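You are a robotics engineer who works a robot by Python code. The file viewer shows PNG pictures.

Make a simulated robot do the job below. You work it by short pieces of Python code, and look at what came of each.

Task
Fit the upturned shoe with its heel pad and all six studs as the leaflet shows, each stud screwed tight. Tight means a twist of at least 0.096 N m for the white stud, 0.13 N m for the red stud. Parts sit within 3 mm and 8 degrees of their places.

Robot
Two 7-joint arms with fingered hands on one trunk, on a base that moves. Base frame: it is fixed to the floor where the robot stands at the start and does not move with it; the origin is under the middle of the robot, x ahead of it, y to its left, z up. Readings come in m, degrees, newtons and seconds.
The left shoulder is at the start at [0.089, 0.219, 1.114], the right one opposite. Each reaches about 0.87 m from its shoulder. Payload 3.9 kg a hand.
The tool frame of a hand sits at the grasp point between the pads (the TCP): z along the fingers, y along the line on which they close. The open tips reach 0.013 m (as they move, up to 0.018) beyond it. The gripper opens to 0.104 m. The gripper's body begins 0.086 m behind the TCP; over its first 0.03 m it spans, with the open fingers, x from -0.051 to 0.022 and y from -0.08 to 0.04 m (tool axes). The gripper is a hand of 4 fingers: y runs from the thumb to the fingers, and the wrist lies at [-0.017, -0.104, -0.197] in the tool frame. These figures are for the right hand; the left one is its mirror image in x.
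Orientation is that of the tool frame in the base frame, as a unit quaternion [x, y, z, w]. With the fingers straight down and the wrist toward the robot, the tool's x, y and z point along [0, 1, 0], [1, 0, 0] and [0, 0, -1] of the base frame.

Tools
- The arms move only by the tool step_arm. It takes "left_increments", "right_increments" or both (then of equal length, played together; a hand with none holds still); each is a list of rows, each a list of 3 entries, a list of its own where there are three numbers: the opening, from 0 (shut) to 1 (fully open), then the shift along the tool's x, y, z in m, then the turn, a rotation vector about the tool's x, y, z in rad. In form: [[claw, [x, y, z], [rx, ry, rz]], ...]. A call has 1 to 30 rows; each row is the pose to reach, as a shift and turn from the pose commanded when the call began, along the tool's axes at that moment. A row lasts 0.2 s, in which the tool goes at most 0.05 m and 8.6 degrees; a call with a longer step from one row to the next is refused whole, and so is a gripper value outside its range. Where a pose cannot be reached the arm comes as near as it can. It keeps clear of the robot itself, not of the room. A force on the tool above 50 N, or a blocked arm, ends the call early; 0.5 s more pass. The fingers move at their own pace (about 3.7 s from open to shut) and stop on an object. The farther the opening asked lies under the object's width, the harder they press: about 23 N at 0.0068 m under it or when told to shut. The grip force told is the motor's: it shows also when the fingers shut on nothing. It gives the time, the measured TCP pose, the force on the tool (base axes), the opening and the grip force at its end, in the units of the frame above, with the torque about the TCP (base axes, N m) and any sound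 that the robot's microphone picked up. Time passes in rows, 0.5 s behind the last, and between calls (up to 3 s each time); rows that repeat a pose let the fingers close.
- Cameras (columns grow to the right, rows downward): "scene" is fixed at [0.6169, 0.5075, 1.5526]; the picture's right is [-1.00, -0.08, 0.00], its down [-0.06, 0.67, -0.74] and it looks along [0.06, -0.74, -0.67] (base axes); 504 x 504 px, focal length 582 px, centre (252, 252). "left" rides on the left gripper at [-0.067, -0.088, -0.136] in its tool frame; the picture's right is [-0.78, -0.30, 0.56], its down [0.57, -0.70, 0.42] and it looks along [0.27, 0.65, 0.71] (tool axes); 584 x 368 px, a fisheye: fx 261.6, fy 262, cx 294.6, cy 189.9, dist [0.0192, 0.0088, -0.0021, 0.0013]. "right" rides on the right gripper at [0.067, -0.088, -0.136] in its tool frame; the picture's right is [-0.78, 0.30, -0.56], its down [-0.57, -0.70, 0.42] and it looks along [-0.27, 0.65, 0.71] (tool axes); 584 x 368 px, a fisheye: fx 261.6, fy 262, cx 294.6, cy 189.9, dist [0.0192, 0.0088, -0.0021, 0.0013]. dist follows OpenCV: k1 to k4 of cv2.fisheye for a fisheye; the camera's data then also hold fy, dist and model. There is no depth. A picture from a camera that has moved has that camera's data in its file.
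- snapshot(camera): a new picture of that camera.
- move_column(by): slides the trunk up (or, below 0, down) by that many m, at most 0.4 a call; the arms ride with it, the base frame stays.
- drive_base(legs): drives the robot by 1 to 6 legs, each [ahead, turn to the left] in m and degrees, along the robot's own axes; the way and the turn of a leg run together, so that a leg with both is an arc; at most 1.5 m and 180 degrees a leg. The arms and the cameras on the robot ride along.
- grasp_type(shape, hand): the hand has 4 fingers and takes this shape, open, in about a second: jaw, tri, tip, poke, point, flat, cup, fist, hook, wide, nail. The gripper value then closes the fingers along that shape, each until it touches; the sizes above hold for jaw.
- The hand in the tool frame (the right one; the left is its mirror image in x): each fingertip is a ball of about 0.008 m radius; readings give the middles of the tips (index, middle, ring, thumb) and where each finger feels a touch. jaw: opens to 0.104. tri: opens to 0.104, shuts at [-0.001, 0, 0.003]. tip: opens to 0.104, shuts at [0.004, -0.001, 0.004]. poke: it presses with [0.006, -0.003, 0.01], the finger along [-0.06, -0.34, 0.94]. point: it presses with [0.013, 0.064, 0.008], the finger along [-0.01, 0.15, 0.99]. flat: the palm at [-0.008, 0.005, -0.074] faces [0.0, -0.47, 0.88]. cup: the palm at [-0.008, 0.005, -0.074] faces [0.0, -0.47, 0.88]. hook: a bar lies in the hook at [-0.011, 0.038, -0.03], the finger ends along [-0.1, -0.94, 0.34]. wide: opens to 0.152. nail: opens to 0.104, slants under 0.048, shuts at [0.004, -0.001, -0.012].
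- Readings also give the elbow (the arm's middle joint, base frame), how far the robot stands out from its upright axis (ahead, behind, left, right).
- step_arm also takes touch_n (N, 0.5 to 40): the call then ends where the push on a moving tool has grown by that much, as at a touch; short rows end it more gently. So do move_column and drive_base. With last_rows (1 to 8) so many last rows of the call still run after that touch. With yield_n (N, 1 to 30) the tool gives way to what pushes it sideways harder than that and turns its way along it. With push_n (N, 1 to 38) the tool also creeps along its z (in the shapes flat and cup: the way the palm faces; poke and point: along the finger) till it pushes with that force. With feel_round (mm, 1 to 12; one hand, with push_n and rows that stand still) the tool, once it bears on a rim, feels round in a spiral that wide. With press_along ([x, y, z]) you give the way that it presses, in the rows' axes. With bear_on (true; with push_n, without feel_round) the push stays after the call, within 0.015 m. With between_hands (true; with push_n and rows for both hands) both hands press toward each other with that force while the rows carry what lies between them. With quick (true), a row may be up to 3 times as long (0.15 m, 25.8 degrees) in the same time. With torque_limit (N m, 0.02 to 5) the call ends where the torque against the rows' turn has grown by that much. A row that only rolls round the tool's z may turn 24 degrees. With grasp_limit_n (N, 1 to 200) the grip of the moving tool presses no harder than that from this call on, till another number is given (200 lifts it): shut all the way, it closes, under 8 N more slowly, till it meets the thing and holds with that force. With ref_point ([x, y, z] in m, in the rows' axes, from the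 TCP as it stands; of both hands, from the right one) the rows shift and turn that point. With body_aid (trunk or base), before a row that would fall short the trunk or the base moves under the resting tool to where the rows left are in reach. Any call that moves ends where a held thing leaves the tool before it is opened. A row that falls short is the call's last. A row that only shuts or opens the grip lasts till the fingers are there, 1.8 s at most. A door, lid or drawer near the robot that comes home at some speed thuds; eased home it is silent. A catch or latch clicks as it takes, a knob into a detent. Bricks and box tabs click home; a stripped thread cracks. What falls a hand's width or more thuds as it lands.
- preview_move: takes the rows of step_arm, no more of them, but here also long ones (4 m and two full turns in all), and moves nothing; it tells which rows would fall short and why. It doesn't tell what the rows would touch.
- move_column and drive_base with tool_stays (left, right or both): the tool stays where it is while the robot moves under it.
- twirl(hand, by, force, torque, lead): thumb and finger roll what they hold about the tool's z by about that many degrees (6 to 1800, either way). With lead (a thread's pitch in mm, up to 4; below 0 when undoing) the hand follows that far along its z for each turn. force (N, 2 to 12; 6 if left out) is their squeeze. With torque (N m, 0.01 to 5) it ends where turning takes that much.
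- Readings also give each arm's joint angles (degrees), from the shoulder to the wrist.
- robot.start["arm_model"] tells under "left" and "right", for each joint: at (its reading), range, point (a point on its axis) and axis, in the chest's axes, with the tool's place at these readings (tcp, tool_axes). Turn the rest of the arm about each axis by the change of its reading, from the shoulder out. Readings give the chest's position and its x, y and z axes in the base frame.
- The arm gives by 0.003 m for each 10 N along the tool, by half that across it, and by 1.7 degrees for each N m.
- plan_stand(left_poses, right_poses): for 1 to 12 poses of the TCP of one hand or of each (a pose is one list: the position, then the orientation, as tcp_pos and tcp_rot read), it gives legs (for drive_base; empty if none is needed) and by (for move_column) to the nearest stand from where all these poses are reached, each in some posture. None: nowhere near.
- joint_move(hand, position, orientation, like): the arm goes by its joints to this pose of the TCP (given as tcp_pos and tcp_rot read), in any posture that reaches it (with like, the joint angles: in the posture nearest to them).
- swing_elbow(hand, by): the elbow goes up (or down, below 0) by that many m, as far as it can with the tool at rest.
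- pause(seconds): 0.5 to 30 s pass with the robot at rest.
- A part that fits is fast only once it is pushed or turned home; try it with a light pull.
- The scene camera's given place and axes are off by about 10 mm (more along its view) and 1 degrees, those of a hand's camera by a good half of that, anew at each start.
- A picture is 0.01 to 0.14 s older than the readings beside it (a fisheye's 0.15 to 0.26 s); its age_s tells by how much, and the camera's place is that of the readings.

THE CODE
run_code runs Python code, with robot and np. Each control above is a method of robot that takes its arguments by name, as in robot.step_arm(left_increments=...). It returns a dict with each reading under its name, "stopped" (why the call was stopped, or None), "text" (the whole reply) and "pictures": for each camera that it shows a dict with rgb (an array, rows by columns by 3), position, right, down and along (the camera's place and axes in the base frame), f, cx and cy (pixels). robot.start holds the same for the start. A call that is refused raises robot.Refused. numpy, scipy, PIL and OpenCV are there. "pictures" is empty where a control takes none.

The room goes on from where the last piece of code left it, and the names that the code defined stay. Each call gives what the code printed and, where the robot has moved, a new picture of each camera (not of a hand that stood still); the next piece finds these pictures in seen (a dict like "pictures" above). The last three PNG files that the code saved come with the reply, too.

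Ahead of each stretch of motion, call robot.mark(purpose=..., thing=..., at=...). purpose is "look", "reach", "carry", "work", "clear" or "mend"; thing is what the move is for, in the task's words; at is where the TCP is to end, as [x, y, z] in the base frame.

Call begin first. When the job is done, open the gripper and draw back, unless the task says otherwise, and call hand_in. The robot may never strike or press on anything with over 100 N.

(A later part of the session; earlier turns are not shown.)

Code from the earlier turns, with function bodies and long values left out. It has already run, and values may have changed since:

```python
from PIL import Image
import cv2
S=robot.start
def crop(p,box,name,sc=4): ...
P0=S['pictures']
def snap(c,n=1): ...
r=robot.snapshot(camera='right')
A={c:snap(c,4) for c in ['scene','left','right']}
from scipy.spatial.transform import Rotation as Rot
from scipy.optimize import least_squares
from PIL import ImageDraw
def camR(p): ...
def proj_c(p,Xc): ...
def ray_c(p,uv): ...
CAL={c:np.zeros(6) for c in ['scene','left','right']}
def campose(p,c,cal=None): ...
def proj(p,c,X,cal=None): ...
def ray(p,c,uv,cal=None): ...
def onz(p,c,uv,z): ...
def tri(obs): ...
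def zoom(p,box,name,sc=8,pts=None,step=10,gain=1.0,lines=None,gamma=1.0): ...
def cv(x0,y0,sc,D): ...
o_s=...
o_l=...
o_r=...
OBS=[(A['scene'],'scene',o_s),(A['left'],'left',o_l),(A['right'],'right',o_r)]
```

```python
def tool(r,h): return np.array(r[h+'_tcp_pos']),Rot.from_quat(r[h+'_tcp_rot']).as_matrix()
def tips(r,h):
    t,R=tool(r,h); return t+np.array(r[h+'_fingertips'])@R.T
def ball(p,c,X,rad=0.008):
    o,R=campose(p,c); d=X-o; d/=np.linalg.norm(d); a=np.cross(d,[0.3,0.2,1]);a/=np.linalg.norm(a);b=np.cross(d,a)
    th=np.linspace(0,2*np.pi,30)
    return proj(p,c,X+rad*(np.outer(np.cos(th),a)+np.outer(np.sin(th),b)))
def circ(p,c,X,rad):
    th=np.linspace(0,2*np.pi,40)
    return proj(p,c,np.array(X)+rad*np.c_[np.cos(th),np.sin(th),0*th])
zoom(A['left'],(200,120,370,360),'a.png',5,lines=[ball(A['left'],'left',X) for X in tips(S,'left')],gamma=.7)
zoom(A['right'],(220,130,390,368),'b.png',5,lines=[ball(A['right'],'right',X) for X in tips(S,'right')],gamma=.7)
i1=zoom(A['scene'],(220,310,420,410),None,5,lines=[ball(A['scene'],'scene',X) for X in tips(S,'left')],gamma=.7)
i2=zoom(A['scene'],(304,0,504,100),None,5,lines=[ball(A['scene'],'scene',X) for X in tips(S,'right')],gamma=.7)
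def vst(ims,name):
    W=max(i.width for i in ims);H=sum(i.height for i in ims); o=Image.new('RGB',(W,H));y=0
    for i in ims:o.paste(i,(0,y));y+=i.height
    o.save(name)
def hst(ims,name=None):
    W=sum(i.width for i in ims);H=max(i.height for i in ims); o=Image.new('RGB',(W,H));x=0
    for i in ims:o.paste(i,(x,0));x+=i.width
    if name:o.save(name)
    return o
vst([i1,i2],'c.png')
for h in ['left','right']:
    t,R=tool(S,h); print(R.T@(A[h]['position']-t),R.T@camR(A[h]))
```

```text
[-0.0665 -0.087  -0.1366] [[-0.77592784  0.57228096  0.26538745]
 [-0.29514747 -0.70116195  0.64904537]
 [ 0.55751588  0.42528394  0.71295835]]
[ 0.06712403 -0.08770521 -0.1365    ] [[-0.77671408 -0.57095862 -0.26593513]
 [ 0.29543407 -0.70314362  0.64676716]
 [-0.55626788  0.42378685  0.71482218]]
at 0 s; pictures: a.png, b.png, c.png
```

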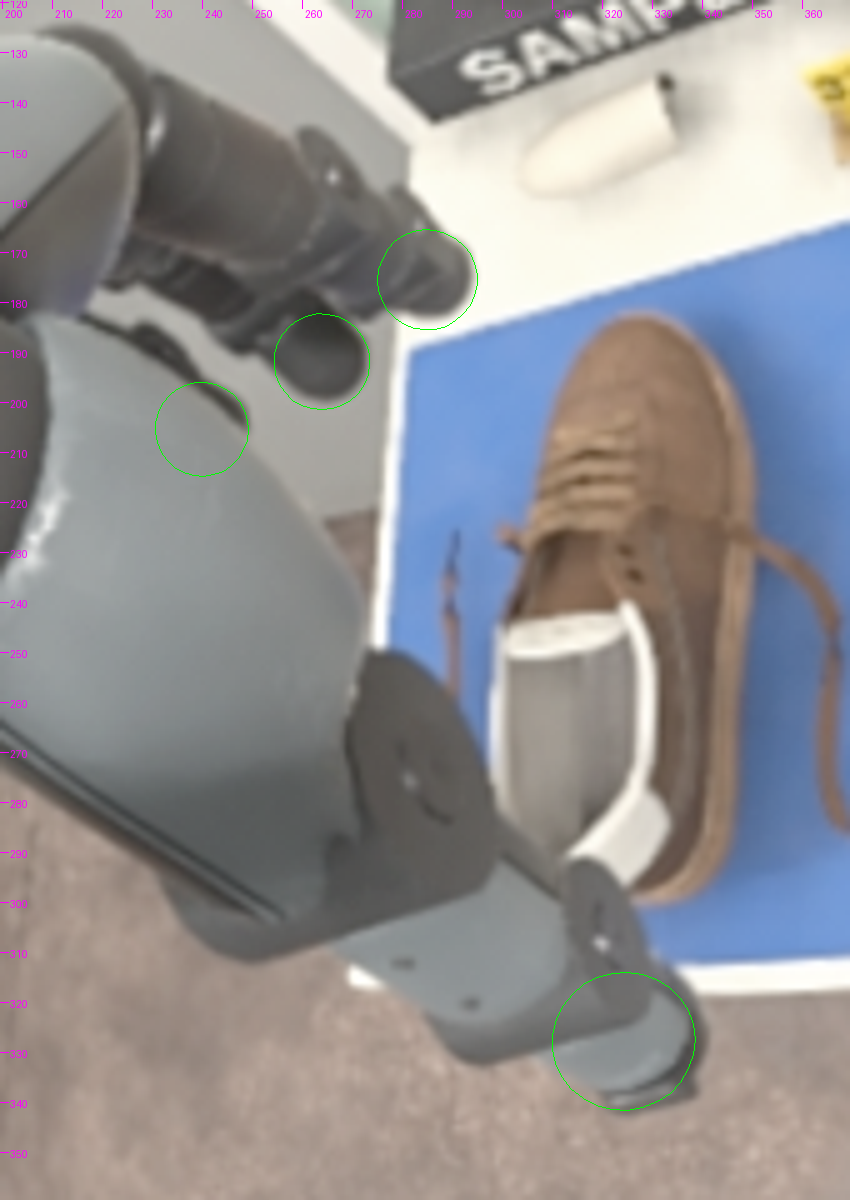

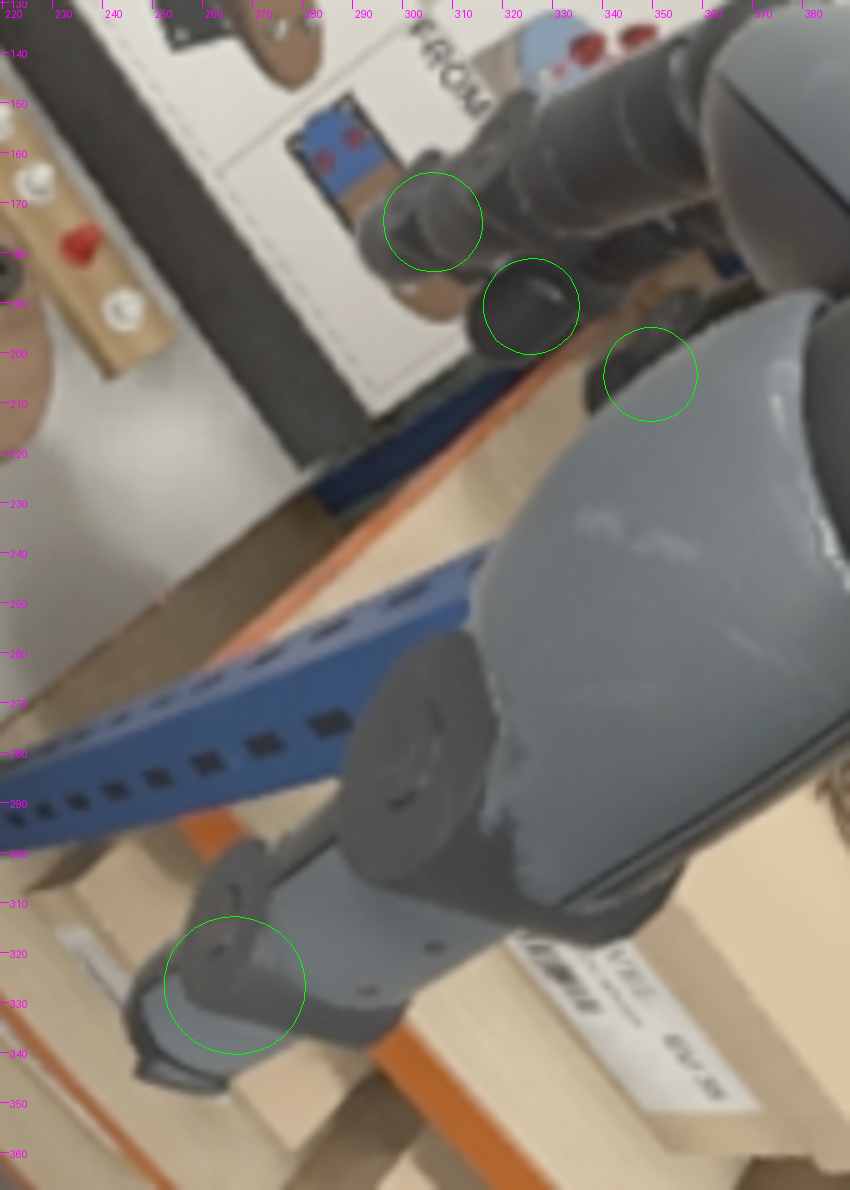

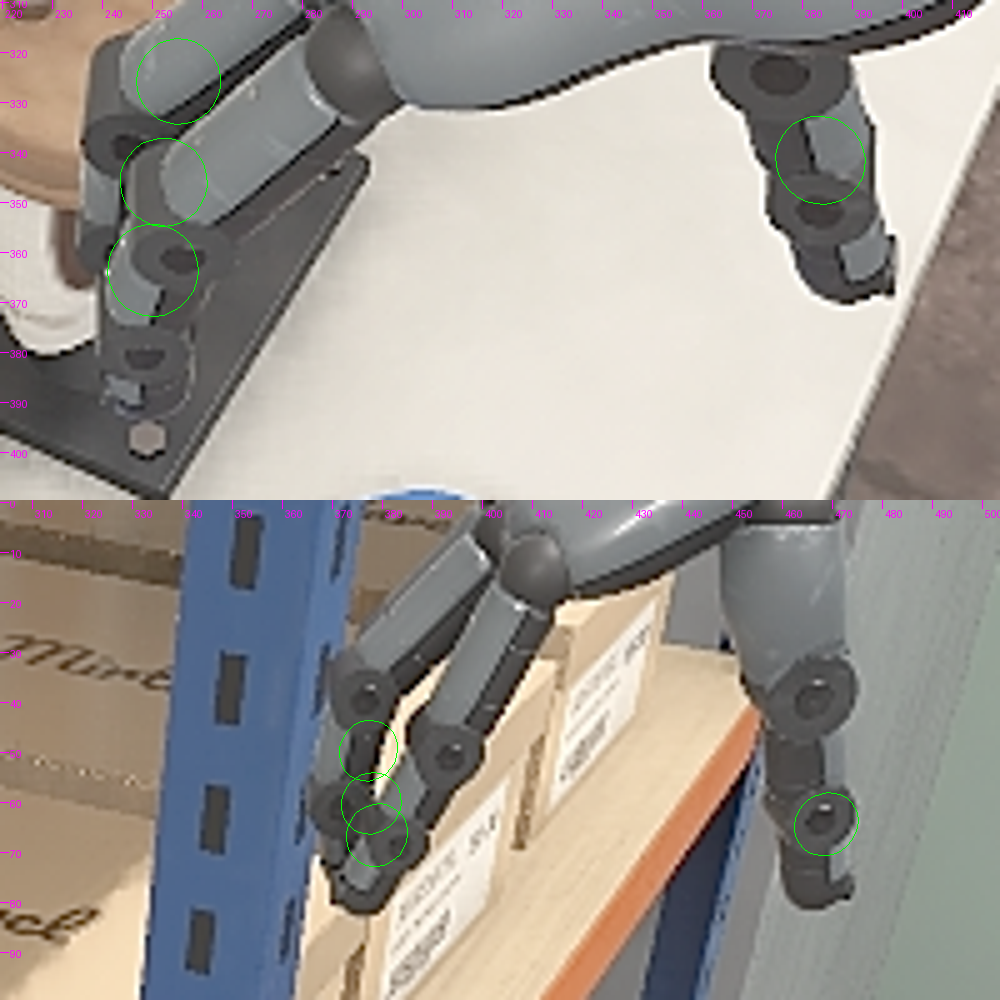

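```python
KN=[] # known points (pic,cam,X,uv,sigma)
tl=tips(S,'left');tr=tips(S,'right')
KN+=[(A['left'],'left',tl[0],(284.7,174.5),1.),(A['left'],'left',tl[1],(263.7,190.5),1.),(A['left'],'left',tl[3],(325.9,326.5),1.5)]
KN+=[(A['right'],'right',tr[0],(300.1,176.9),1.),(A['right'],'right',tr[1],(321.7,193.9),1.),(A['right'],'right',tr[3],(259.1,333.9),1.5)]
KN+=[(A['scene'],'scene',tl[3],(387.1,361.5),1.),(A['scene'],'scene',tl[2],(249.1,384.5),1.5),(A['scene'],'scene',tr[3],(465.9,75.5),1.),(A['scene'],'scene',tr[0],(375.1,76.5),1.)]
PTS={}
LEVEL=[['H1','H2'],['F1','F2','F3','F4'],['W1','W2','W3','W4'],['R1','R2'],['ph1','ph2'],['pc1','pc2'],['b1','b2']]
def BA(verbose=True):
    global CAL
    names=sorted({k for p,c,o in OBS for k in o})
    names=[k for k in names if sum(k in o for p,c,o in OBS)>=2]
    X0=np.array([tri([(p,c,o[k]) for p,c,o in OBS if k in o]) for k in names])
    cs=['scene','left','right']
    def un(x): return {c:x[6*i:6*i+6] for i,c in enumerate(cs)},dict(zip(names,x[18:].reshape(-1,3)))
    def f(x):
        cal,X=un(x); r=[]
        for p,c,o in OBS:
            ks=[k for k in o if k in X]
            if ks: r+=list(((proj(p,c,np.array([X[k] for k in ks]),cal)-np.array([o[k] for k in ks]))/.4).ravel())
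        for p,c,Y,uv,s in KN: r+=list((proj(p,c,Y,cal)[0]-uv)/s)
        for c in cs:
            s=1 if c=='scene' else .55
            r+=list(cal[c][:3]/(.008*s))+list(cal[c][3:]/(.015*s))
        for g in LEVEL:
            g=[k for k in g if k in X]
            z=np.array([X[k][2] for k in g]); r+=list((z-z.mean())/.0003)
        return np.array(r)
    s=least_squares(f,np.r_[np.concatenate([CAL[c] for c in cs]),X0.ravel()],loss='soft_l1',f_scale=1.5,x_scale=.001)
    cal,X=un(s.x); CAL.update(cal); PTS.update(X)
    C=np.linalg.inv(s.jac.T@s.jac); sd=np.sqrt(np.diag(C))
    print('cost',s.cost,len(s.fun))
    for i,c in enumerate(cs): print(c,(cal[c][:3]*1e3).round(1),np.degrees(cal[c][3:]).round(2),(sd[6*i:6*i+3]*1e3).round(1))
    if verbose:
        for i,k in enumerate(names): print(k,X[k].round(4),(sd[18+3*i:21+3*i]*1e3).round(1),[float(np.linalg.norm(proj(p,c,X[k])[0]-o[k]).round(1)) for p,c,o in OBS if k in o])
        print([(c,(proj(p,c,Y)[0]-uv).round(1)) for p,c,Y,uv,s in KN])
np.set_printoptions(suppress=True,linewidth=200)
BA()
```

```text
cost 21.17171492110585 164
scene [-7.1 -4.5 22.6] [1.06 1.03 0.15] [2.7 3.  3. ]
left [-2.  -0.8 -1.4] [-0.42  0.56  0.09] [0.9 1.  1.2]
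right [ 2.4 -1.4  0.7] [ 0.34  0.48 -0.18] [1.  1.2 1.7]
F1 [ 0.6571 -0.1585  0.9513] [1.6 1.2 2. ] [0.2, 0.2, 0.2]
F2 [ 0.6368 -0.2044  0.9512] [1.6 1.4 2. ] [0.1, 0.4, 0.4]
F3 [ 0.6138 -0.1394  0.9513] [1.5 1.1 2. ] [0.0, 0.0]
F4 [ 0.5931 -0.1852  0.9513] [1.5 1.2 2. ] [0.2, 0.1, 0.2]
H1 [ 0.6945 -0.0644  0.951 ] [1.6 1.1 2. ] [0.1, 0.2, 0.1]
H2 [ 0.6577 -0.0486  0.951 ] [1.5 1.  2. ] [0.1, 0.2]
R1 [ 0.8154 -0.1271  0.8339] [2.9 1.8 3.5] [0.1, 0.2, 0.2]
R2 [ 0.7669 -0.2363  0.8338] [2.7 2.2 3.5] [0.1, 0.1, 0.0]
W1 [ 0.8314 -0.09    0.8273] [3.  1.7 3.6] [0.3, 0.3, 0.2]
W2 [ 0.7996 -0.1634  0.8274] [2.9 1.9 3.6] [0.1, 0.1, 0.2]
W3 [ 0.7833 -0.1998  0.8274] [2.8 2.1 3.6] [0.0, 0.3, 0.3]
W4 [ 0.7508 -0.2729  0.8274] [2.7 2.4 3.6] [0.2, 0.2, 0.4]
b1 [ 0.658  -0.0159  0.8138] [2.1 1.3 3.2] [0.1, 0.2, 0.2]
b2 [ 0.6086 -0.1263  0.8137] [2.1 1.6 3.2] [0.2, 0.2]
mat [0.8303 0.0364 0.8003] [3.1 1.5 3.8] [0.3, 0.2, 0.4]
pc1 [0.5958 0.0782 0.8039] [1.9 1.3 3.2] [0.3, 0.8, 0.5]
pc2 [0.5299 0.0582 0.8041] [1.8 1.2 3.2] [0.5, 0.3, 0.5]
ph1 [0.5925 0.0389 0.8067] [1.9 1.2 3.1] [0.0, 0.1, 0.2]
ph2 [0.5541 0.0277 0.8067] [1.8 1.2 3.1] [0.1, 0.1, 0.1]
[('left', array([0.3, 0.2])), ('left', array([0.2, 0.5])), ('left', array([-0.6, -0.9])), ('right', array([0.9, 0.3])), ('right', array([-0.9,  0.2])), ('right', array([ 0.6, -3.3])), ('scene', array([ 0.1, -0.6])), ('scene', array([-0.8,  0.8])), ('scene', array([ 1.1, -0.7])), ('scene', array([0.8, 0.2]))]
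at 0 s; pictures: none, as the robot has not moved
```

```python
def ortho(p,c,cen,z,half,res,ang=0,gamma=1.):
    # picture: up = direction ang (deg from +x), left = +90
    n=int(2*half/res); g=(np.arange(n)-n/2+.5)*res
    a=np.radians(ang); e1=np.array([np.cos(a),np.sin(a)]); e2=np.array([-np.sin(a),np.cos(a)])
    U,V=np.meshgrid(g,g)
    XY=np.array(cen)[:2]+(-V[...,None])*e1+(-U[...,None])*e2
    uv=proj(p,c,np.c_[XY.reshape(-1,2),np.full(n*n,z)]).reshape(n,n,2).astype(np.float32)
    o=cv2.remap(p['rgb'],uv[...,0],uv[...,1],cv2.INTER_CUBIC)
    return Image.fromarray(((o/255.)**gamma*255).astype(np.uint8))
def grid(im,half,res,step):
    d=ImageDraw.Draw(im); n=im.width
    for k in range(-int(half/step),int(half/step)+1):
        for j in range(-int(half/step),int(half/step)+1):
            X=n/2+k*step/res;Y=n/2+j*step/res; s=5 if k==j==0 else 1
            d.line([X-s,Y,X+s,Y],fill=(255,0,255));d.line([X,Y-s,X,Y+s],fill=(255,0,255))
    return im
pc=(PTS['ph1']+PTS['ph2'])/2
hst([grid(ortho(A[c],c,pc,.8065,.05,.0002,-73.6),.05,.0002,.01) for c in A],'a.png')
hst([grid(ortho(A[c],c,(.6,0),.80,.5,.002,0),.5,.002,.1) for c in A],'b.png')
hc=(PTS['H1']+PTS['H2'])/2
hst([grid(ortho(A[c],c,(PTS['F1']+PTS['F3'])/2,.946,.15,.0006,66.1),.15,.0006,.02) for c in A],'c.png')
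for nm,ob in dict(baseL=[('scene',(76,393)),('left',(386,123))],baseR=[('scene',(221,236)),('left',(551,75))],
   boardL=[('scene',(68,363)),('left',(378,102.5)),('right',(204,86))],boardR=[('scene',(218,208)),('left',(552,50)),('right',(294.5,213))],
   boardTR=[('scene',(137,59))],boardTL=[('right',(289,13))],tabc=[('right',(147,329))]).items():
    if len(ob)>1: print(nm,tri([(A[c],c,uv) for c,uv in ob]).round(3))
print(onz(A['right'],'right',(147,329),.8),onz(A['scene'],'scene',(427,307),.8),onz(A['scene'],'scene',(352,503),.8))
```

```text
baseL [ 0.919 -0.013  0.799]
baseR [ 0.742 -0.406  0.795]
boardL [ 0.916 -0.014  0.872]
boardR [ 0.746 -0.398  0.871]
[ 0.36110529 -0.235548    0.8       ] [ 0.36104066 -0.23425279  0.8       ] [0.51320322 0.126782   0.8       ]
at 0 s; pictures: a.png, b.png, c.png
```

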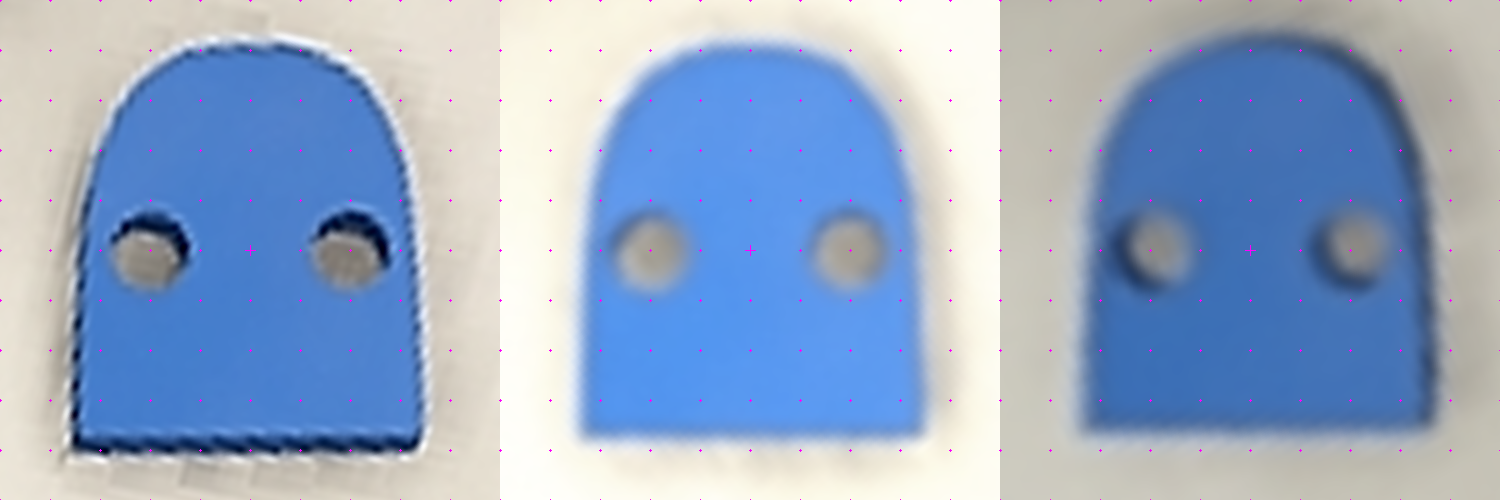

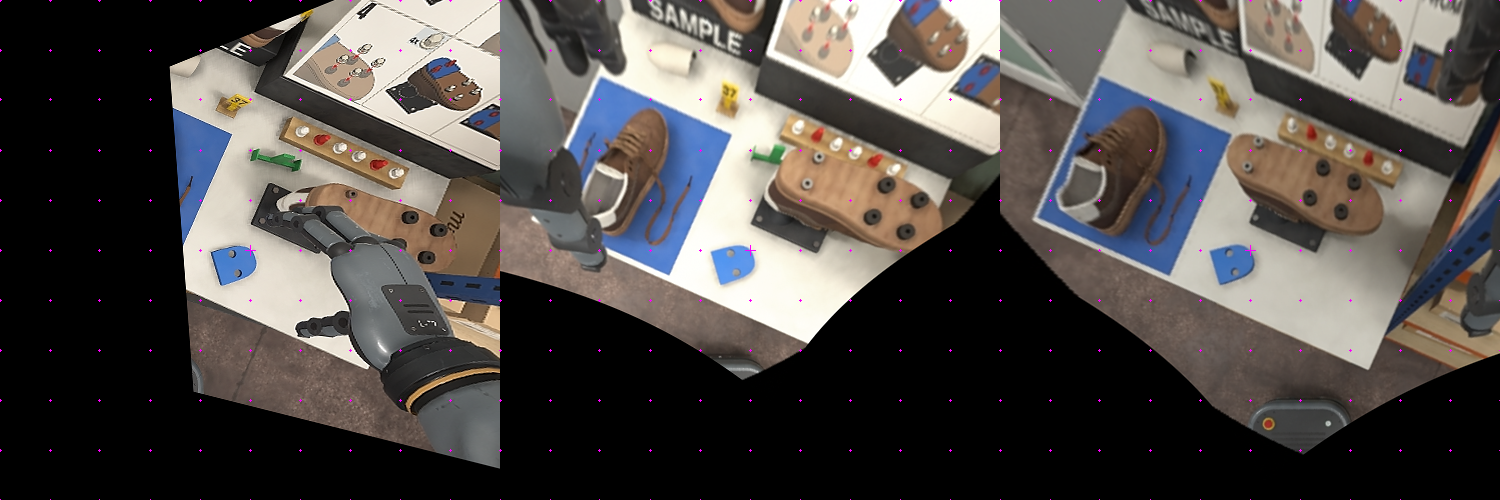

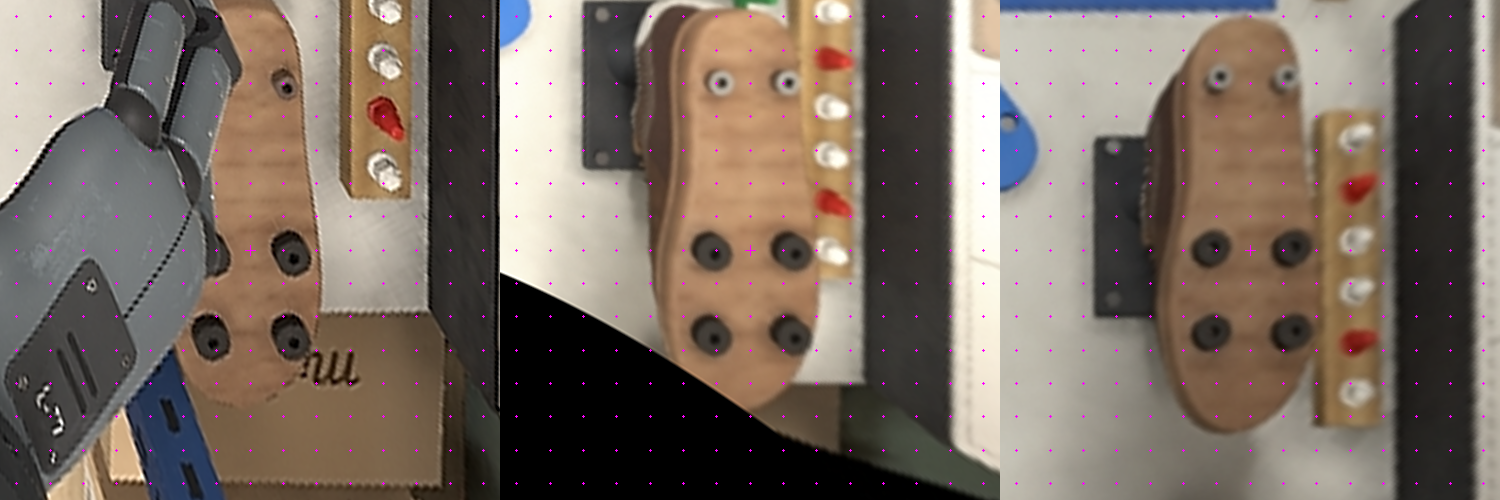

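```python
ANG=np.radians(-23.9); N=np.array([np.cos(ANG),np.sin(ANG),0]); T=np.array([-np.sin(ANG),np.cos(ANG),0]); Z=np.array([0,0,1.])
def nt(X): X=np.array(X); return np.array([X@N,X@T,X[2]])
def w(n,t,z): return n*N+t*T+z*Z
for k in PTS: print(k,nt(PTS[k]).round(4))
def bearing(c,uv):
    o,d=ray(A[c],c,uv); return nt(o)[:2],nt(d)[:2]/np.linalg.norm(d[:2])
for c,uv in [('scene',(317,250)),('scene',(341,2)),('scene',(341,250)),('scene',(375,2)),('right',(185,300)),('right',(312,238)),('right',(192,305)),('right',(287,284)),('right',(460,160)),('right',(580,90))]:
    print(c,uv,bearing(c,uv))
zoom(A['right'],(140,190,380,368),'a.png',4,gamma=.7)
zoom(A['scene'],(280,0,480,300),'b.png',4,gamma=.8)
zoom(A['right'],(380,30,584,260),'c.png',4,gamma=.7)
```

```text
F1 [0.665  0.1213 0.9513]
F2 [0.665  0.0711 0.9512]
F3 [0.6176 0.1213 0.9513]
F4 [0.6173 0.071  0.9513]
H1 [0.6611 0.2225 0.951 ]
H2 [0.621 0.222 0.951]
R1 [0.797  0.2141 0.8339]
R2 [0.7969 0.0946 0.8338]
W1 [0.7966 0.2546 0.8273]
W2 [0.7972 0.1746 0.8274]
W3 [0.7971 0.1347 0.8274]
W4 [0.797  0.0546 0.8274]
b1 [0.6081 0.2521 0.8138]
b2 [0.6076 0.1311 0.8137]
mat [0.7444 0.3697 0.8003]
pc1 [0.513  0.3129 0.8039]
pc2 [0.4608 0.2679 0.8041]
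ph1 [0.5259 0.2756 0.8067]
ph2 [0.4954 0.2498 0.8067]
scene (317, 250) (array([0.37409837, 0.69998251]), array([ 0.32461469, -0.94584634]))
scene (341, 2) (array([0.37409837, 0.69998251]), array([ 0.32995363, -0.94399714]))
scene (341, 250) (array([0.37409837, 0.69998251]), array([ 0.27418681, -0.96167645]))
scene (375, 2) (array([0.37409837, 0.69998251]), array([ 0.27788483, -0.9606144 ]))
right (185, 300) (array([ 0.41141409, -0.02820024]), array([ 0.94160117, -0.33673021]))
right (312, 238) (array([ 0.41141409, -0.02820024]), array([ 0.96922975, -0.24615784]))
right (192, 305) (array([ 0.41141409, -0.02820024]), array([ 0.90060798, -0.43463234]))
right (287, 284) (array([ 0.41141409, -0.02820024]), array([ 0.89645596, -0.44313283]))
right (460, 160) (array([ 0.41141409, -0.02820024]), array([ 0.96901819, -0.24698936]))
right (580, 90) (array([ 0.41141409, -0.02820024]), array([ 0.96540909, -0.26073988]))
at 0 s; pictures: a.png, b.png, c.png
```

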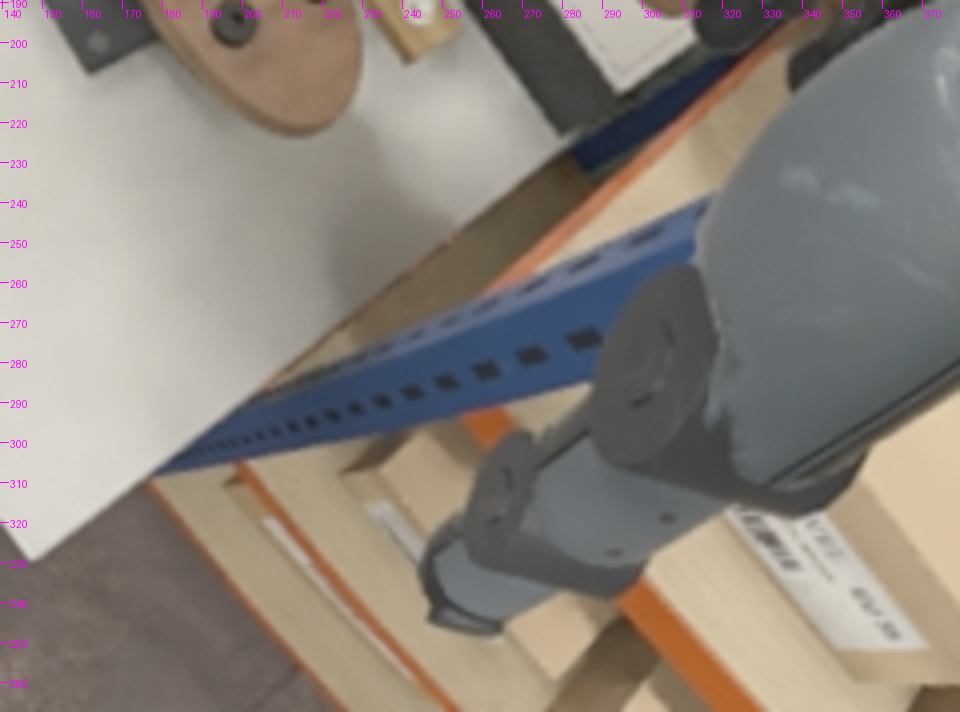

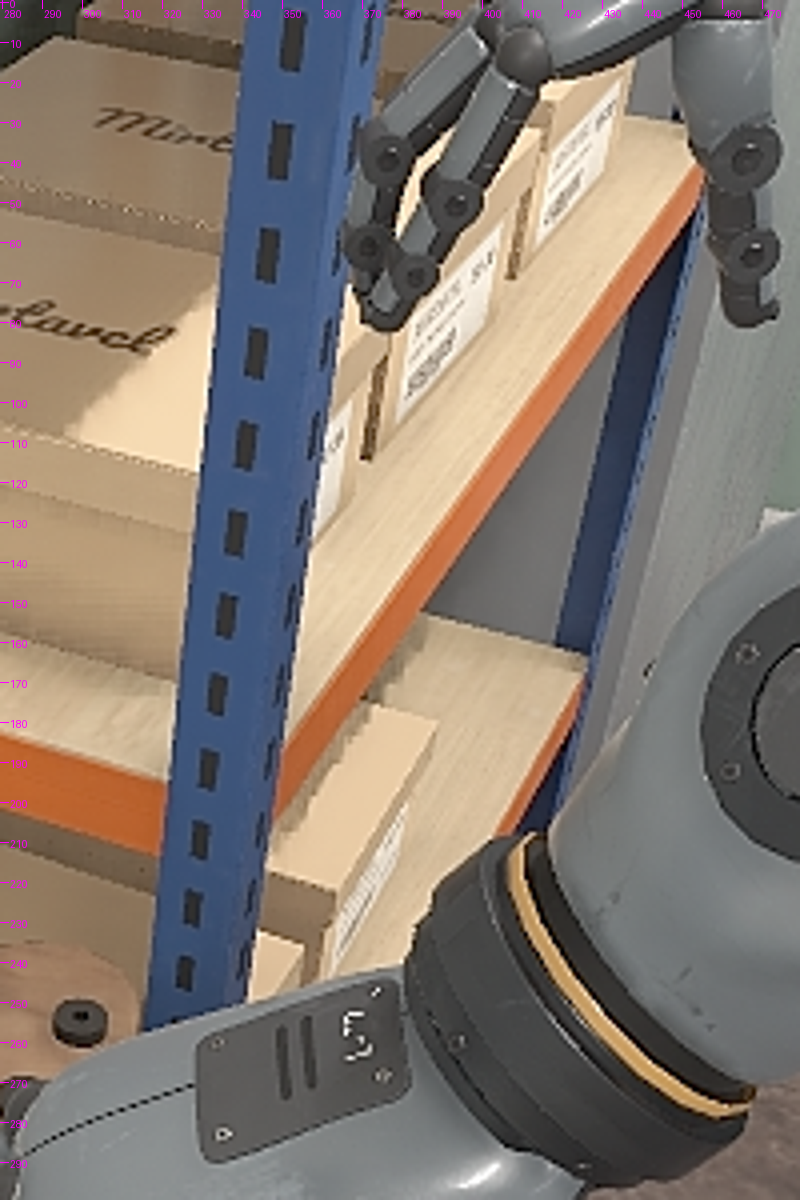

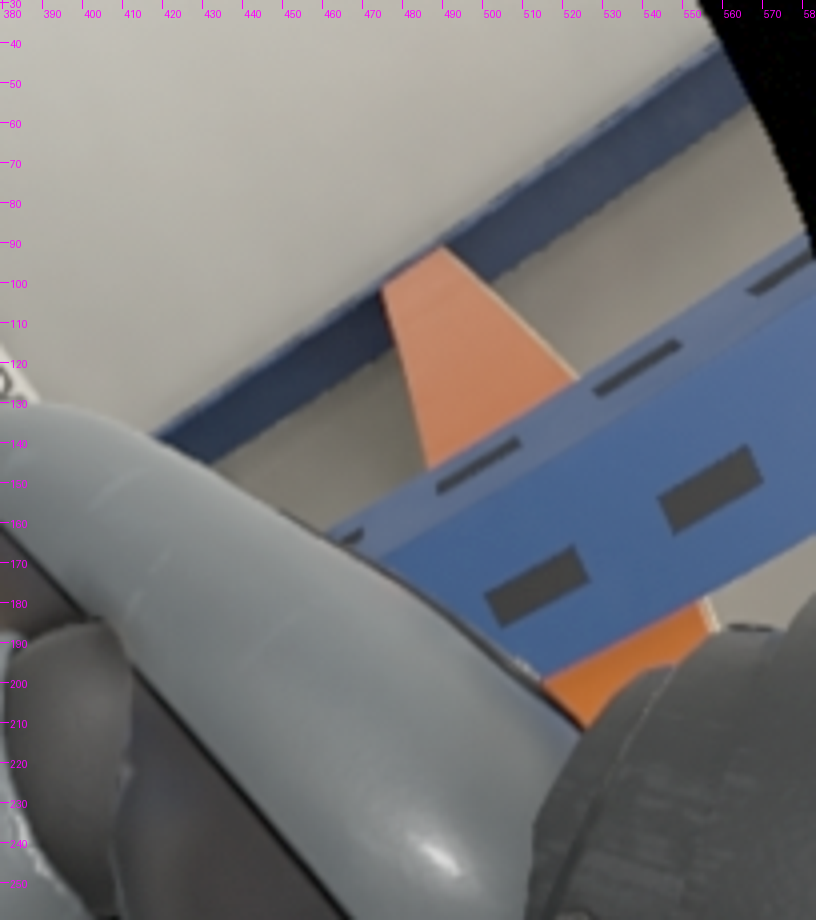

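```python
AM=S['arm_model']
def fk(h,q,allp=False):
    m=AM[h]; R=np.eye(3); t=np.zeros(3); ps=[]
    for i in range(7):
        a=np.array(m['axis'][i]); a=a/np.linalg.norm(a); p=np.array(m['point'][i])
        ps.append(R@p+t)
        Ri=Rot.from_rotvec(a*np.radians(q[i]-m['at'][i])).as_matrix()
        t=R@(p-Ri@p)+t; R=R@Ri
    if allp: return np.array(ps)
    return R@np.array(m['tcp'])+t, R@np.array(m['tool_axes']).T
def Rdown(phi):
    a=np.radians(phi); y=np.array([np.cos(a),np.sin(a),0]); z=np.array([0,0,-1.]); return np.array([np.cross(y,z),y,z]).T
def Rz(d): return Rot.from_euler('z',d,degrees=True).as_matrix()
def ik(h,pos,R,st,q0,wt=.002):
    C=Rz(st[2]); c=np.array([st[0],st[1],st[3]])
    p=C.T@(pos-c); Rt=C.T@R; rg=np.array(AM[h]['range']); mid=rg.mean(1); hw=(rg[:,1]-rg[:,0])/2
    def f(q):
        a,B=fk(h,q); return np.r_[a-p,.3*Rot.from_matrix(B@Rt.T).as_rotvec(),wt*((q-mid)/hw)**3,wt*.5*(q-q0)/90]
    s=least_squares(f,np.clip(q0,rg[:,0]+1,rg[:,1]-1),bounds=(rg[:,0],rg[:,1]),max_nfev=60)
    return s.x,np.linalg.norm(s.fun[:6]),c+C@fk(h,s.x,True)[3]
q0=np.array(AM['left']['at'])
for st in [(.098,-.021,-24,1.10),(.098,-.021,-24,1.22),(.117,-.025,-24,1.30)]:
    print('stand',st)
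    for nm,seq in dict(A=[(pc+[0,0,.15],-90),(pc+[0,0,.005],-163),(pc+[0,0,.2],-120),(hc+[0,0,.03],-24)],B=[(pc+[0,0,.005],-74),(pc+[0,0,.2],-24),(hc+[0,0,.03],20),(hc+[0,0,.03],66)],
        S=[(PTS['W1'],-24),(PTS['W4'],-24),(PTS['W4']+[0,0,.18],-24),(PTS['F4']+[0,0,.015],-24),(PTS['F4']+[0,0,.015],-70),(PTS['H2']+[0,0,.015],-24),(PTS['H2']+[0,0,.015],-70)]).items():
        q=q0
        for p,phi in seq:
            q,e,el=ik('left',p,Rdown(phi),st,q); print(nm,phi,q.round(0),round(e,4),nt(el).round(2))
```

```text
stand (0.098, -0.021, -24, 1.1)
A -90 [ -1.  74.  18. 137. 105. -79. -20.] 0.0 [0.19 0.52 1.03]
A -163 [ 36.  74. -40. 115. 116. -93. -94.] 0.0 [0.3  0.5  1.05]
A -120 [ 24.  91.  -0. 123. 134. -84. -51.] 0.0 [0.24 0.53 1.12]
A -24 [-37. 136.  41. 127.  79. -45.  74.] 0.0 [0.27 0.44 1.28]
B -74 [-15.  61.   1. 140.  69. -65. -12.] 0.0 [0.14 0.5  0.96]
B -24 [-66. 106.  81. 144.  83. -66.  61.] 0.0286 [0.17 0.52 1.2 ]
B 20 [-50. 147.  58. 121.  83. -76. 116.] 0.0 [0.32 0.4  1.28]
B 66 [ -66.  147.   78.  113.   95. -102.  150.] 0.0481 [0.34 0.41 1.25]
S -24 [ 49.  55. -52.  91.  45. -62.  49.] 0.0 [0.38 0.43 1.02]
S -24 [ 64.  33. -66.  83.  38. -69.  66.] 0.0 [0.45 0.32 1.02]
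S -24 [ 87.  42. -69.  87.  61. -77.  65.] 0.0 [0.46 0.33 1.14]
S -24 [ 81.  63. -72. 132.  58. -84.  89.] 0.0 [0.41 0.42 1.15]
S -70 [ 70.  70. -59. 129.  76. -60.  32.] 0.0 [0.38 0.46 1.13]
S -24 [ 53.  87. -47. 138.  61. -73.  69.] 0.0 [0.29 0.51 1.13]
S -70 [ 40.  85. -28. 127.  92. -61.   6.] 0.0 [0.28 0.52 1.11]
stand (0.098, -0.021, -24, 1.22)
A -90 [-10.  90.  -0. 136. 100. -50. -30.] 0.0001 [0.18 0.53 1.21]
A -163 [  33.   65.  -51.  105.  104.  -85. -102.] 0.0 [0.31 0.48 1.12]
A -120 [ 14.  88. -10. 127. 121. -73. -59.] 0.0 [0.23 0.53 1.21]
A -24 [ 25.  61. -34. 129.  35. -80.  58.] 0.0 [0.29 0.48 1.1 ]
B -74 [ 14.  89. -57. 129.  53. -21.   8.] 0.0 [0.22 0.53 1.2 ]
B -24 [-66. 112.  49. 144.  48. -49.  78.] 0.0335 [0.2  0.51 1.32]
B 20 [-66. 147.  55. 124.  64. -69. 127.] 0.0204 [0.34 0.42 1.36]
B 66 [-66. 147.  62. 120.  89. -85. 156.] 0.0766 [0.34 0.41 1.36]
S -24 [ 41.  45. -54.  79.  34. -51.  48.] 0.0 [0.37 0.4  1.08]
S -24 [ 53.  23. -65.  68.  25. -59.  65.] 0.0 [0.42 0.29 1.07]
S -24 [ 70.  37. -66.  86.  45. -73.  66.] 0.0 [0.46 0.33 1.17]
S -24 [ 61.  55. -74. 128.  35. -82.  89.] 0.0 [0.41 0.42 1.17]
S -70 [ 55.  64. -65. 126.  56. -53.  34.] 0.0 [0.37 0.46 1.18]
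S -24 [ 33.  76. -49. 134.  37. -69.  71.] 0.0 [0.29 0.51 1.17]
S -70 [ 27.  77. -33. 126.  74. -53.   5.] 0.0 [0.27 0.51 1.17]
stand (0.117, -0.025, -24, 1.3)
A -90 [-14.  71.  -8. 135.  80. -55. -32.] 0.0001 [0.17 0.52 1.2 ]
A -163 [  26.   57.  -52.   98.   95.  -81. -106.] 0.0 [0.32 0.47 1.16]
A -120 [  7.  83. -16. 129. 111. -66. -62.] 0.0 [0.23 0.53 1.26]
A -24 [ 11.  46. -31. 125.  18. -78.  50.] 0.0 [0.26 0.44 1.1 ]
B -74 [ 11.  78. -64. 119.  37. -17.  13.] 0.0 [0.23 0.52 1.22]
B -24 [-18. -22.  -9. 144. -16. -90. -16.] 0.0004 [0.14 0.14 1.04]
B 20 [  8.  -1. -19. 110. -32. -99.  56.] 0.0 [0.26 0.23 1.02]
B 66 [  21.  -15.   -8.   89.  -51. -115.   89.] 0.0 [0.31 0.16 1.05]
S -24 [ 36.  38. -55.  70.  26. -43.  51.] 0.0 [0.38 0.39 1.12]
S -24 [ 47.  16. -65.  58.  17. -51.  67.] 0.0 [0.42 0.27 1.12]
S -24 [ 58.  31. -62.  85.  32. -72.  66.] 0.0 [0.45 0.33 1.19]
S -24 [ 40.  45. -68. 122.  16. -83.  82.] 0.0 [0.38 0.41 1.15]
S -70 [ 41.  57. -64. 123.  41. -52.  33.] 0.0 [0.37 0.45 1.19]
S -24 [ 17.  64. -46. 129.  21. -68.  67.] 0.0 [0.28 0.49 1.17]
S -70 [ 18.  71. -38. 124.  62. -48.   5.] 0.0 [0.27 0.51 1.2 ]
at 0 s; pictures: none, as the robot has not moved
```

```python
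for st in [(0,0,0,1.10),(0,0,-24,1.10),(.039,-.008,-24,1.10),(.08,0,0,1.10)]:
    print('stand',st)
    for nm,seq in dict(A=[(pc+[0,0,.15],-90),(pc+[0,0,.1],-163),(pc+[0,0,.005],-163),(pc+[0,0,.2],-120),(hc+[0,0,.03],-24)],
        S=[(PTS['W1'],-24),(PTS['W4'],-24),(PTS['W4']+[0,0,.18],-24),(PTS['F4']+[0,0,.015],-24),(PTS['F4']+[0,0,.015],-70),(PTS['H2']+[0,0,.015],-24),(PTS['H2']+[0,0,.015],-70)]).items():
        q=q0
        for p,phi in seq:
            q,e,el=ik('left',p,Rdown(phi),st,q); print(nm,phi,q.round(0),round(e,4),nt(el).round(2))
def pose(p,phi): return [float(v) for v in p]+[float(v) for v in Rot.from_matrix(Rdown(phi)).as_quat()]
r=robot.plan_stand(left_poses=[pose(pc,-163),pose(hc+[0,0,.03],-24),pose(PTS['W1'],-24),pose(PTS['W4'],-24),pose(PTS['F4'],-24)]);print(r['text'])
```

```text
stand (0, 0, 0, 1.1)
A -90 [ 65.  46. -43.  96.  99. -79. -32.] 0.0 [0.16 0.47 1.06]
A -163 [  88.   26.  -70.   55.  123. -108. -111.] 0.0 [0.25 0.37 1.12]
A -163 [  82.   21.  -75.   49.  119. -102. -118.] 0.0 [0.26 0.35 1.08]
A -120 [ 86.  44. -59.  76. 126. -90. -65.] 0.0 [0.2  0.44 1.15]
A -24 [ 86.  35. -69.  84.  65. -67.  47.] 0.0 [0.23 0.41 1.13]
S -24 [ 88.   1. -92.  21.  90. -37.  21.] 0.053 [0.28 0.25 1.07]
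S -24 [  94.  -15. -105.   21.   89.  -37.   44.] 0.069 [0.27 0.17 1.08]
S -24 [108. -10. -87.  21.  90. -51.  35.] 0.064 [0.28 0.17 1.15]
S -24 [100.  23. -83.  86.  68. -64.  68.] 0.0 [0.26 0.34 1.17]
S -70 [ 89.  22. -66.  77.  87. -59.   2.] 0.0 [0.26 0.35 1.12]
S -24 [ 86.  39. -72.  91.  64. -65.  51.] 0.0 [0.22 0.42 1.13]
S -70 [ 80.  33. -56.  75.  91. -67. -15.] 0.0 [0.23 0.41 1.1 ]
stand (0, 0, -24, 1.1)
A -90 [ 25.  76.  -7. 117. 104. -77. -27.] 0.0 [0.17 0.49 1.05]
A -163 [  65.   70.  -56.   91.  126. -103.  -99.] 0.0 [0.27 0.44 1.11]
A -163 [  64.   67.  -67.   88.  123.  -93. -107.] 0.0 [0.28 0.44 1.09]
A -120 [ 64.  86. -45. 102. 133. -85. -61.] 0.0 [0.21 0.48 1.15]
A -24 [ 67.  74. -57. 111.  64. -71.  56.] 0.0 [0.26 0.45 1.13]
S -24 [ 63.  38. -53.  54.  53. -54.  29.] 0.0 [0.35 0.33 1.03]
S -24 [ 74.  17. -65.  43.  48. -56.  47.] 0.0 [0.37 0.21 1.04]
S -24 [ 90.  24. -64.  47.  61. -70.  43.] 0.0 [0.38 0.22 1.14]
S -24 [ 83.  59. -75. 113.  59. -75.  77.] 0.0 [0.33 0.39 1.15]
S -70 [ 75.  62. -63. 107.  83. -58.  17.] 0.0 [0.31 0.41 1.13]
S -24 [ 70.  79. -64. 116.  64. -66.  60.] 0.0 [0.25 0.46 1.14]
S -70 [ 61.  76. -48. 104.  96. -61.  -5.] 0.0 [0.25 0.46 1.12]
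stand (0.039, -0.008, -24, 1.1)
A -90 [ 14.  76.   3. 125. 104. -78. -24.] 0.0 [0.18 0.51 1.04]
A -163 [  57.   75.  -48.  102.  127. -101.  -94.] 0.0 [0.28 0.47 1.1 ]
A -163 [  58.   72.  -62.  100.  122.  -90. -103.] 0.0 [0.29 0.47 1.09]
A -120 [ 55.  91. -36. 111. 135. -83. -58.] 0.0 [0.22 0.5  1.16]
A -24 [ 61.  77. -52. 120.  63. -74.  60.] 0.0 [0.28 0.47 1.12]
S -24 [ 57.  46. -53.  72.  49. -58.  39.] 0.0 [0.36 0.38 1.02]
S -24 [ 69.  26. -65.  63.  42. -62.  56.] 0.0 [0.4  0.27 1.03]
S -24 [ 87.  33. -66.  67.  61. -73.  53.] 0.0 [0.42 0.28 1.13]
S -24 [ 84.  62. -76. 121.  59. -77.  83.] 0.0 [0.36 0.4  1.16]
S -70 [ 75.  66. -64. 116.  81. -57.  23.] 0.0 [0.34 0.43 1.13]
S -24 [ 67.  84. -62. 125.  63. -68.  65.] 0.0 [0.26 0.48 1.15]
S -70 [ 57.  82. -46. 114.  96. -59.  -1.] 0.0 [0.26 0.49 1.13]
stand (0.08, 0, 0, 1.1)
A -90 [ 58.  55. -40. 117.  99. -76. -22.] 0.0 [0.19 0.53 1.05]
A -163 [  82.   41.  -68.   86.  126. -100.  -97.] 0.0 [0.28 0.47 1.12]
A -163 [  78.   37.  -76.   83.  122.  -92. -104.] 0.0 [0.29 0.46 1.09]
A -120 [ 81.  55. -55. 100. 127. -84. -55.] 0.0 [0.22 0.51 1.14]
A -24 [ 85.  43. -70. 105.  62. -71.  60.] 0.0 [0.27 0.47 1.14]
S -24 [ 79.   7. -69.  40.  60. -50.  31.] 0.0 [0.35 0.32 1.05]
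S -24 [  95.  -19. -103.   21.   89.  -43.   46.] 0.0155 [0.34 0.18 1.08]
S -24 [111. -13. -84.  21.  90. -59.  37.] 0.0125 [0.34 0.18 1.16]
S -24 [102.  28. -84. 104.  65. -68.  82.] 0.0 [0.32 0.38 1.19]
S -70 [ 89.  30. -71.  98.  82. -57.  19.] 0.0 [0.32 0.42 1.14]
S -24 [ 87.  48. -76. 111.  62. -67.  65.] 0.0 [0.26 0.48 1.15]
S -70 [ 78.  45. -61. 100.  90. -62.  -1.] 0.0 [0.26 0.49 1.11]
legs: [[0.0, -26.6], [0.1677, 0.0], [0.0, 11.6]]
by: 0.0
at 0 s; pictures: scene
```

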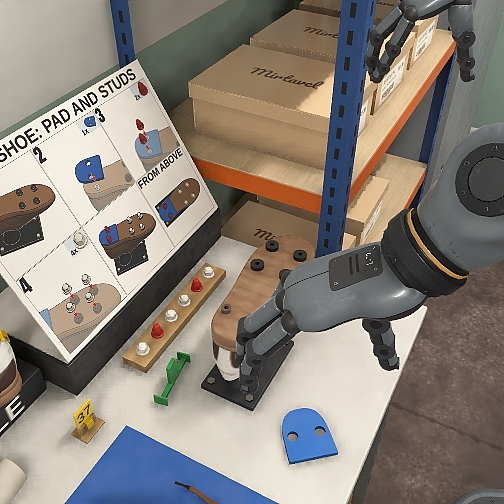

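```python
from scipy.interpolate import PchipInterpolator
LAST=S; LOG=[]
def keep(r,show=True,h='left'):
    global LAST
    LAST=r; LOG.append(r)
    if show:
        t,R=tool(r,h)
        print('t',r['t'],'stopped',r['stopped'],'| tcp',t,'nt',nt(t).round(4),'phi %.2f'%np.degrees(np.arctan2(R[1,1],R[0,1])),'zax',R[:,2].round(4))
        print('   ',{k[len(h)+1:]:v for k,v in r.items() if k.startswith(h) and 'tcp' not in k},{k:v for k,v in r.items() if k not in S and not k.startswith(('left','right'))})
    return r
def rows_from(poses,h='left',start=None):
    t,R=start or tool(LAST,h)
    return [[float(g),[float(v) for v in R.T@(np.array(p)-t)],[float(v) for v in Rot.from_matrix(R.T@Q).as_rotvec()]] for g,p,Q in poses]
def bez(P,s):
    P=[np.array(p,float) for p in P]
    while len(P)>1: P=[(1-s)*a+s*b for a,b in zip(P[:-1],P[1:])]
    return P[0]
def ease(n,a=.25):
    u=(np.arange(n)+.5)/n; v=np.minimum(1,np.minimum(u,1-u)/a); return np.cumsum(v)/v.sum()
def path(ctrl,Q,g,h='left',vmax=.035,wmax=7.5,nmin=2,start=None):
    t,R=start or tool(LAST,h)
    Q=R if Q is None else Q
    ss=np.linspace(0,1,200); C=np.array([bez([t]+list(ctrl),s) for s in ss]); L=np.r_[0,np.cumsum(np.linalg.norm(np.diff(C,axis=0),axis=1))]+ss*1e-9
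    rv=Rot.from_matrix(R.T@Q).as_rotvec()
    for n in range(nmin,31):
        e=ease(n); m=np.diff(np.r_[0,e]).max()
        if m*L[-1]<=vmax and m*np.degrees(np.linalg.norm(rv))<=wmax: break
    return [(g,bez([t]+list(ctrl),np.interp(s*L[-1],L,ss)),R@Rot.from_rotvec(rv*s).as_matrix()) for s in e]
rowsR=rows_from(path([[.35,-.25,1.14]],None,1.,'right'),'right')
print(len(rowsR)); print(robot.preview_move(right_increments=rowsR)['text'])
```

```text
5
every row is in reach
right fingertips at the last pose, as now bent (base frame): [[0.408, -0.237, 1.137], [0.409, -0.26, 1.136], [0.408, -0.284, 1.14], [0.289, -0.249, 1.139]]
at 0 s; pictures: scene
```

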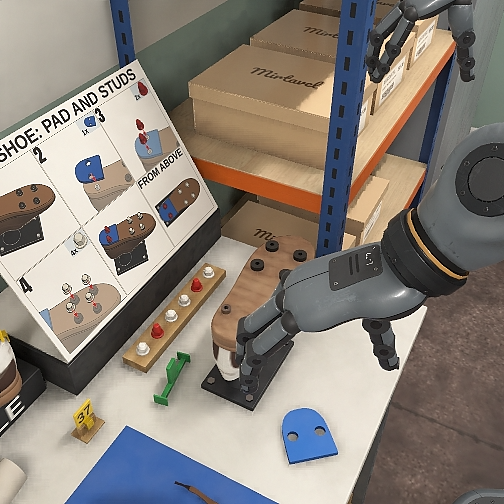

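```python
def mark(pu,th,at): robot.mark(purpose=pu,thing=th,at=[float(round(v,4)) for v in at])
mark('clear','idle right hand, away from the shelf',[.35,-.25,1.14])
r=keep(robot.step_arm(right_increments=rowsR),h='right'); print(r['text'])
if r['stopped'] is None:
    B0={c:snap(c,3) for c in ['scene','right']}; rB0=r
    mark('reach','heel pad',w(.625,.17,1.134))
    r=keep(robot.drive_base(legs=[[0.04,-24]])); print(r['text'])
    B={c:snap(c,3) for c in ['scene','left','right']}; rB=r
```

```text
t 1.6 stopped None | tcp [ 0.3499 -0.2505  1.1403] nt [ 0.4214 -0.0873  1.1403] phi 0.08 zax [ 0.0014  0.0014 -1.    ]
    {'wrist_force': [0.3, -0.6, -0.2], 'torque': [0.02, -0.01, -0.01], 'finger_gap': 0.1037, 'gripper_force': 0.0, 'shape': 'jaw', 'fingertips': [[0.0114, 0.0598, 0.003], [-0.011, 0.0594, 0.0041], [-0.0348, 0.0603, -0.0002], [-0.0001, -0.0597, 0.0007]], 'joint angles': [19.9, 89.1, 35.0, 126.3, -82.6, 105.8, -138.2], 'elbow': [0.1263, -0.5067, 1.123], "joints allow a turn about the tool's z of": [100.0, -30.0]} {}
t: 1.6
left_tcp_pos: [0.5846, 0.1597, 1.134]
left_tcp_rot: [0.707, 0.707, -0.001, -0.001]
left_wrist_force: [0.4, 0.6, -1.0]
left_torque: [-0.02, 0.03, -0.03]
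left_finger_gap: 0.1038
left_gripper_force: 0.0
left_shape: jaw
left_fingertips: [[-0.0116, 0.0592, 0.0034], [0.0118, 0.0601, 0.0044], [0.0354, 0.06, -0.0005], [0.0, -0.0596, 0.0002]]
left_joint angles: [71.2, 57.9, -31.7, 111.8, 65.5, -104.1, 55.8]
left_elbow: [0.3162, 0.403, 1.1142]
right_tcp_pos: [0.3499, -0.2505, 1.1403]
right_tcp_rot: [0.707, 0.708, 0.001, 0.0]
right_wrist_force: [0.3, -0.6, -0.2]
right_torque: [0.02, -0.01, -0.01]
right_finger_gap: 0.1037
right_gripper_force: 0.0
right_shape: jaw
right_fingertips: [[0.0114, 0.0598, 0.003], [-0.011, 0.0594, 0.0041], [-0.0348, 0.0603, -0.0002], [-0.0001, -0.0597, 0.0007]]
right_joint angles: [19.9, 89.1, 35.0, 126.3, -82.6, 105.8, -138.2]
right_elbow: [0.1263, -0.5067, 1.123]
right joints allow a turn about the tool's z of: [100.0, -30.0]
trunk travel left (down, up): [-0.553, 0.387]
robot x, y, heading: [-0.0009, 0.0017, -0.1]
stands out: [0.663, 0.235, 0.48, 0.579]
chest position: [0.0003, 0.0004, 1.0989]
chest axes: [[1.0, 0.0, -0.0006], [0.0, 1.0, 0.0], [0.0006, 0.0, 1.0]]
t 3.6 stopped None | tcp [ 0.6381 -0.1048  1.1331] nt [0.6258 0.1627 1.1331] phi -24.34 zax [-0.0017 -0.0011 -1.    ]
    {'wrist_force': [-0.1, 0.4, -0.5], 'torque': [0.0, 0.01, -0.01], 'finger_gap': 0.1038, 'gripper_force': 0.1, 'shape': 'jaw', 'fingertips': [[-0.0116, 0.0592, 0.0034], [0.0118, 0.0601, 0.0044], [0.0354, 0.06, -0.0005], [0.0, -0.0596, 0.0002]], 'joint angles': [71.2, 57.9, -31.7, 111.8, 65.4, -104.0, 55.8], 'elbow': [0.4912, 0.2286, 1.1154]} {}
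t: 3.6
left_tcp_pos: [0.6381, -0.1048, 1.1331]
left_tcp_rot: [0.84, 0.542, -0.001, 0.0]
left_wrist_force: [-0.1, 0.4, -0.5]
left_torque: [0.0, 0.01, -0.01]
left_finger_gap: 0.1038
left_gripper_force: 0.1
left_shape: jaw
left_fingertips: [[-0.0116, 0.0592, 0.0034], [0.0118, 0.0601, 0.0044], [0.0354, 0.06, -0.0005], [0.0, -0.0596, 0.0002]]
left_joint angles: [71.2, 57.9, -31.7, 111.8, 65.4, -104.0, 55.8]
left_elbow: [0.4912, 0.2286, 1.1154]
right_tcp_pos: [0.2522, -0.3807, 1.1404]
right_tcp_rot: [0.84, 0.542, 0.0, 0.001]
right_wrist_force: [0.0, -0.8, -0.5]
right_torque: [-0.01, -0.02, 0.01]
right_finger_gap: 0.1037
right_gripper_force: 0.1
right_shape: jaw
right_fingertips: [[0.0114, 0.0598, 0.003], [-0.011, 0.0594, 0.0041], [-0.0348, 0.0603, -0.0002], [-0.0001, -0.0597, 0.0007]]
right_joint angles: [20.0, 89.1, 34.9, 126.2, -82.6, 105.9, -138.3]
right_elbow: [-0.0586, -0.5215, 1.1224]
trunk travel left (down, up): [-0.552, 0.388]
robot x, y, heading: [0.0373, -0.0078, -24.5]
stands out: [0.663, 0.235, 0.479, 0.579]
chest position: [0.0388, -0.0093, 1.0983]
chest axes: [[0.9107, -0.4131, -0.0004], [0.4131, 0.9107, 0.0004], [0.0002, -0.0006, 1.0]]
at 4 s; pictures: scene, right, left
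```

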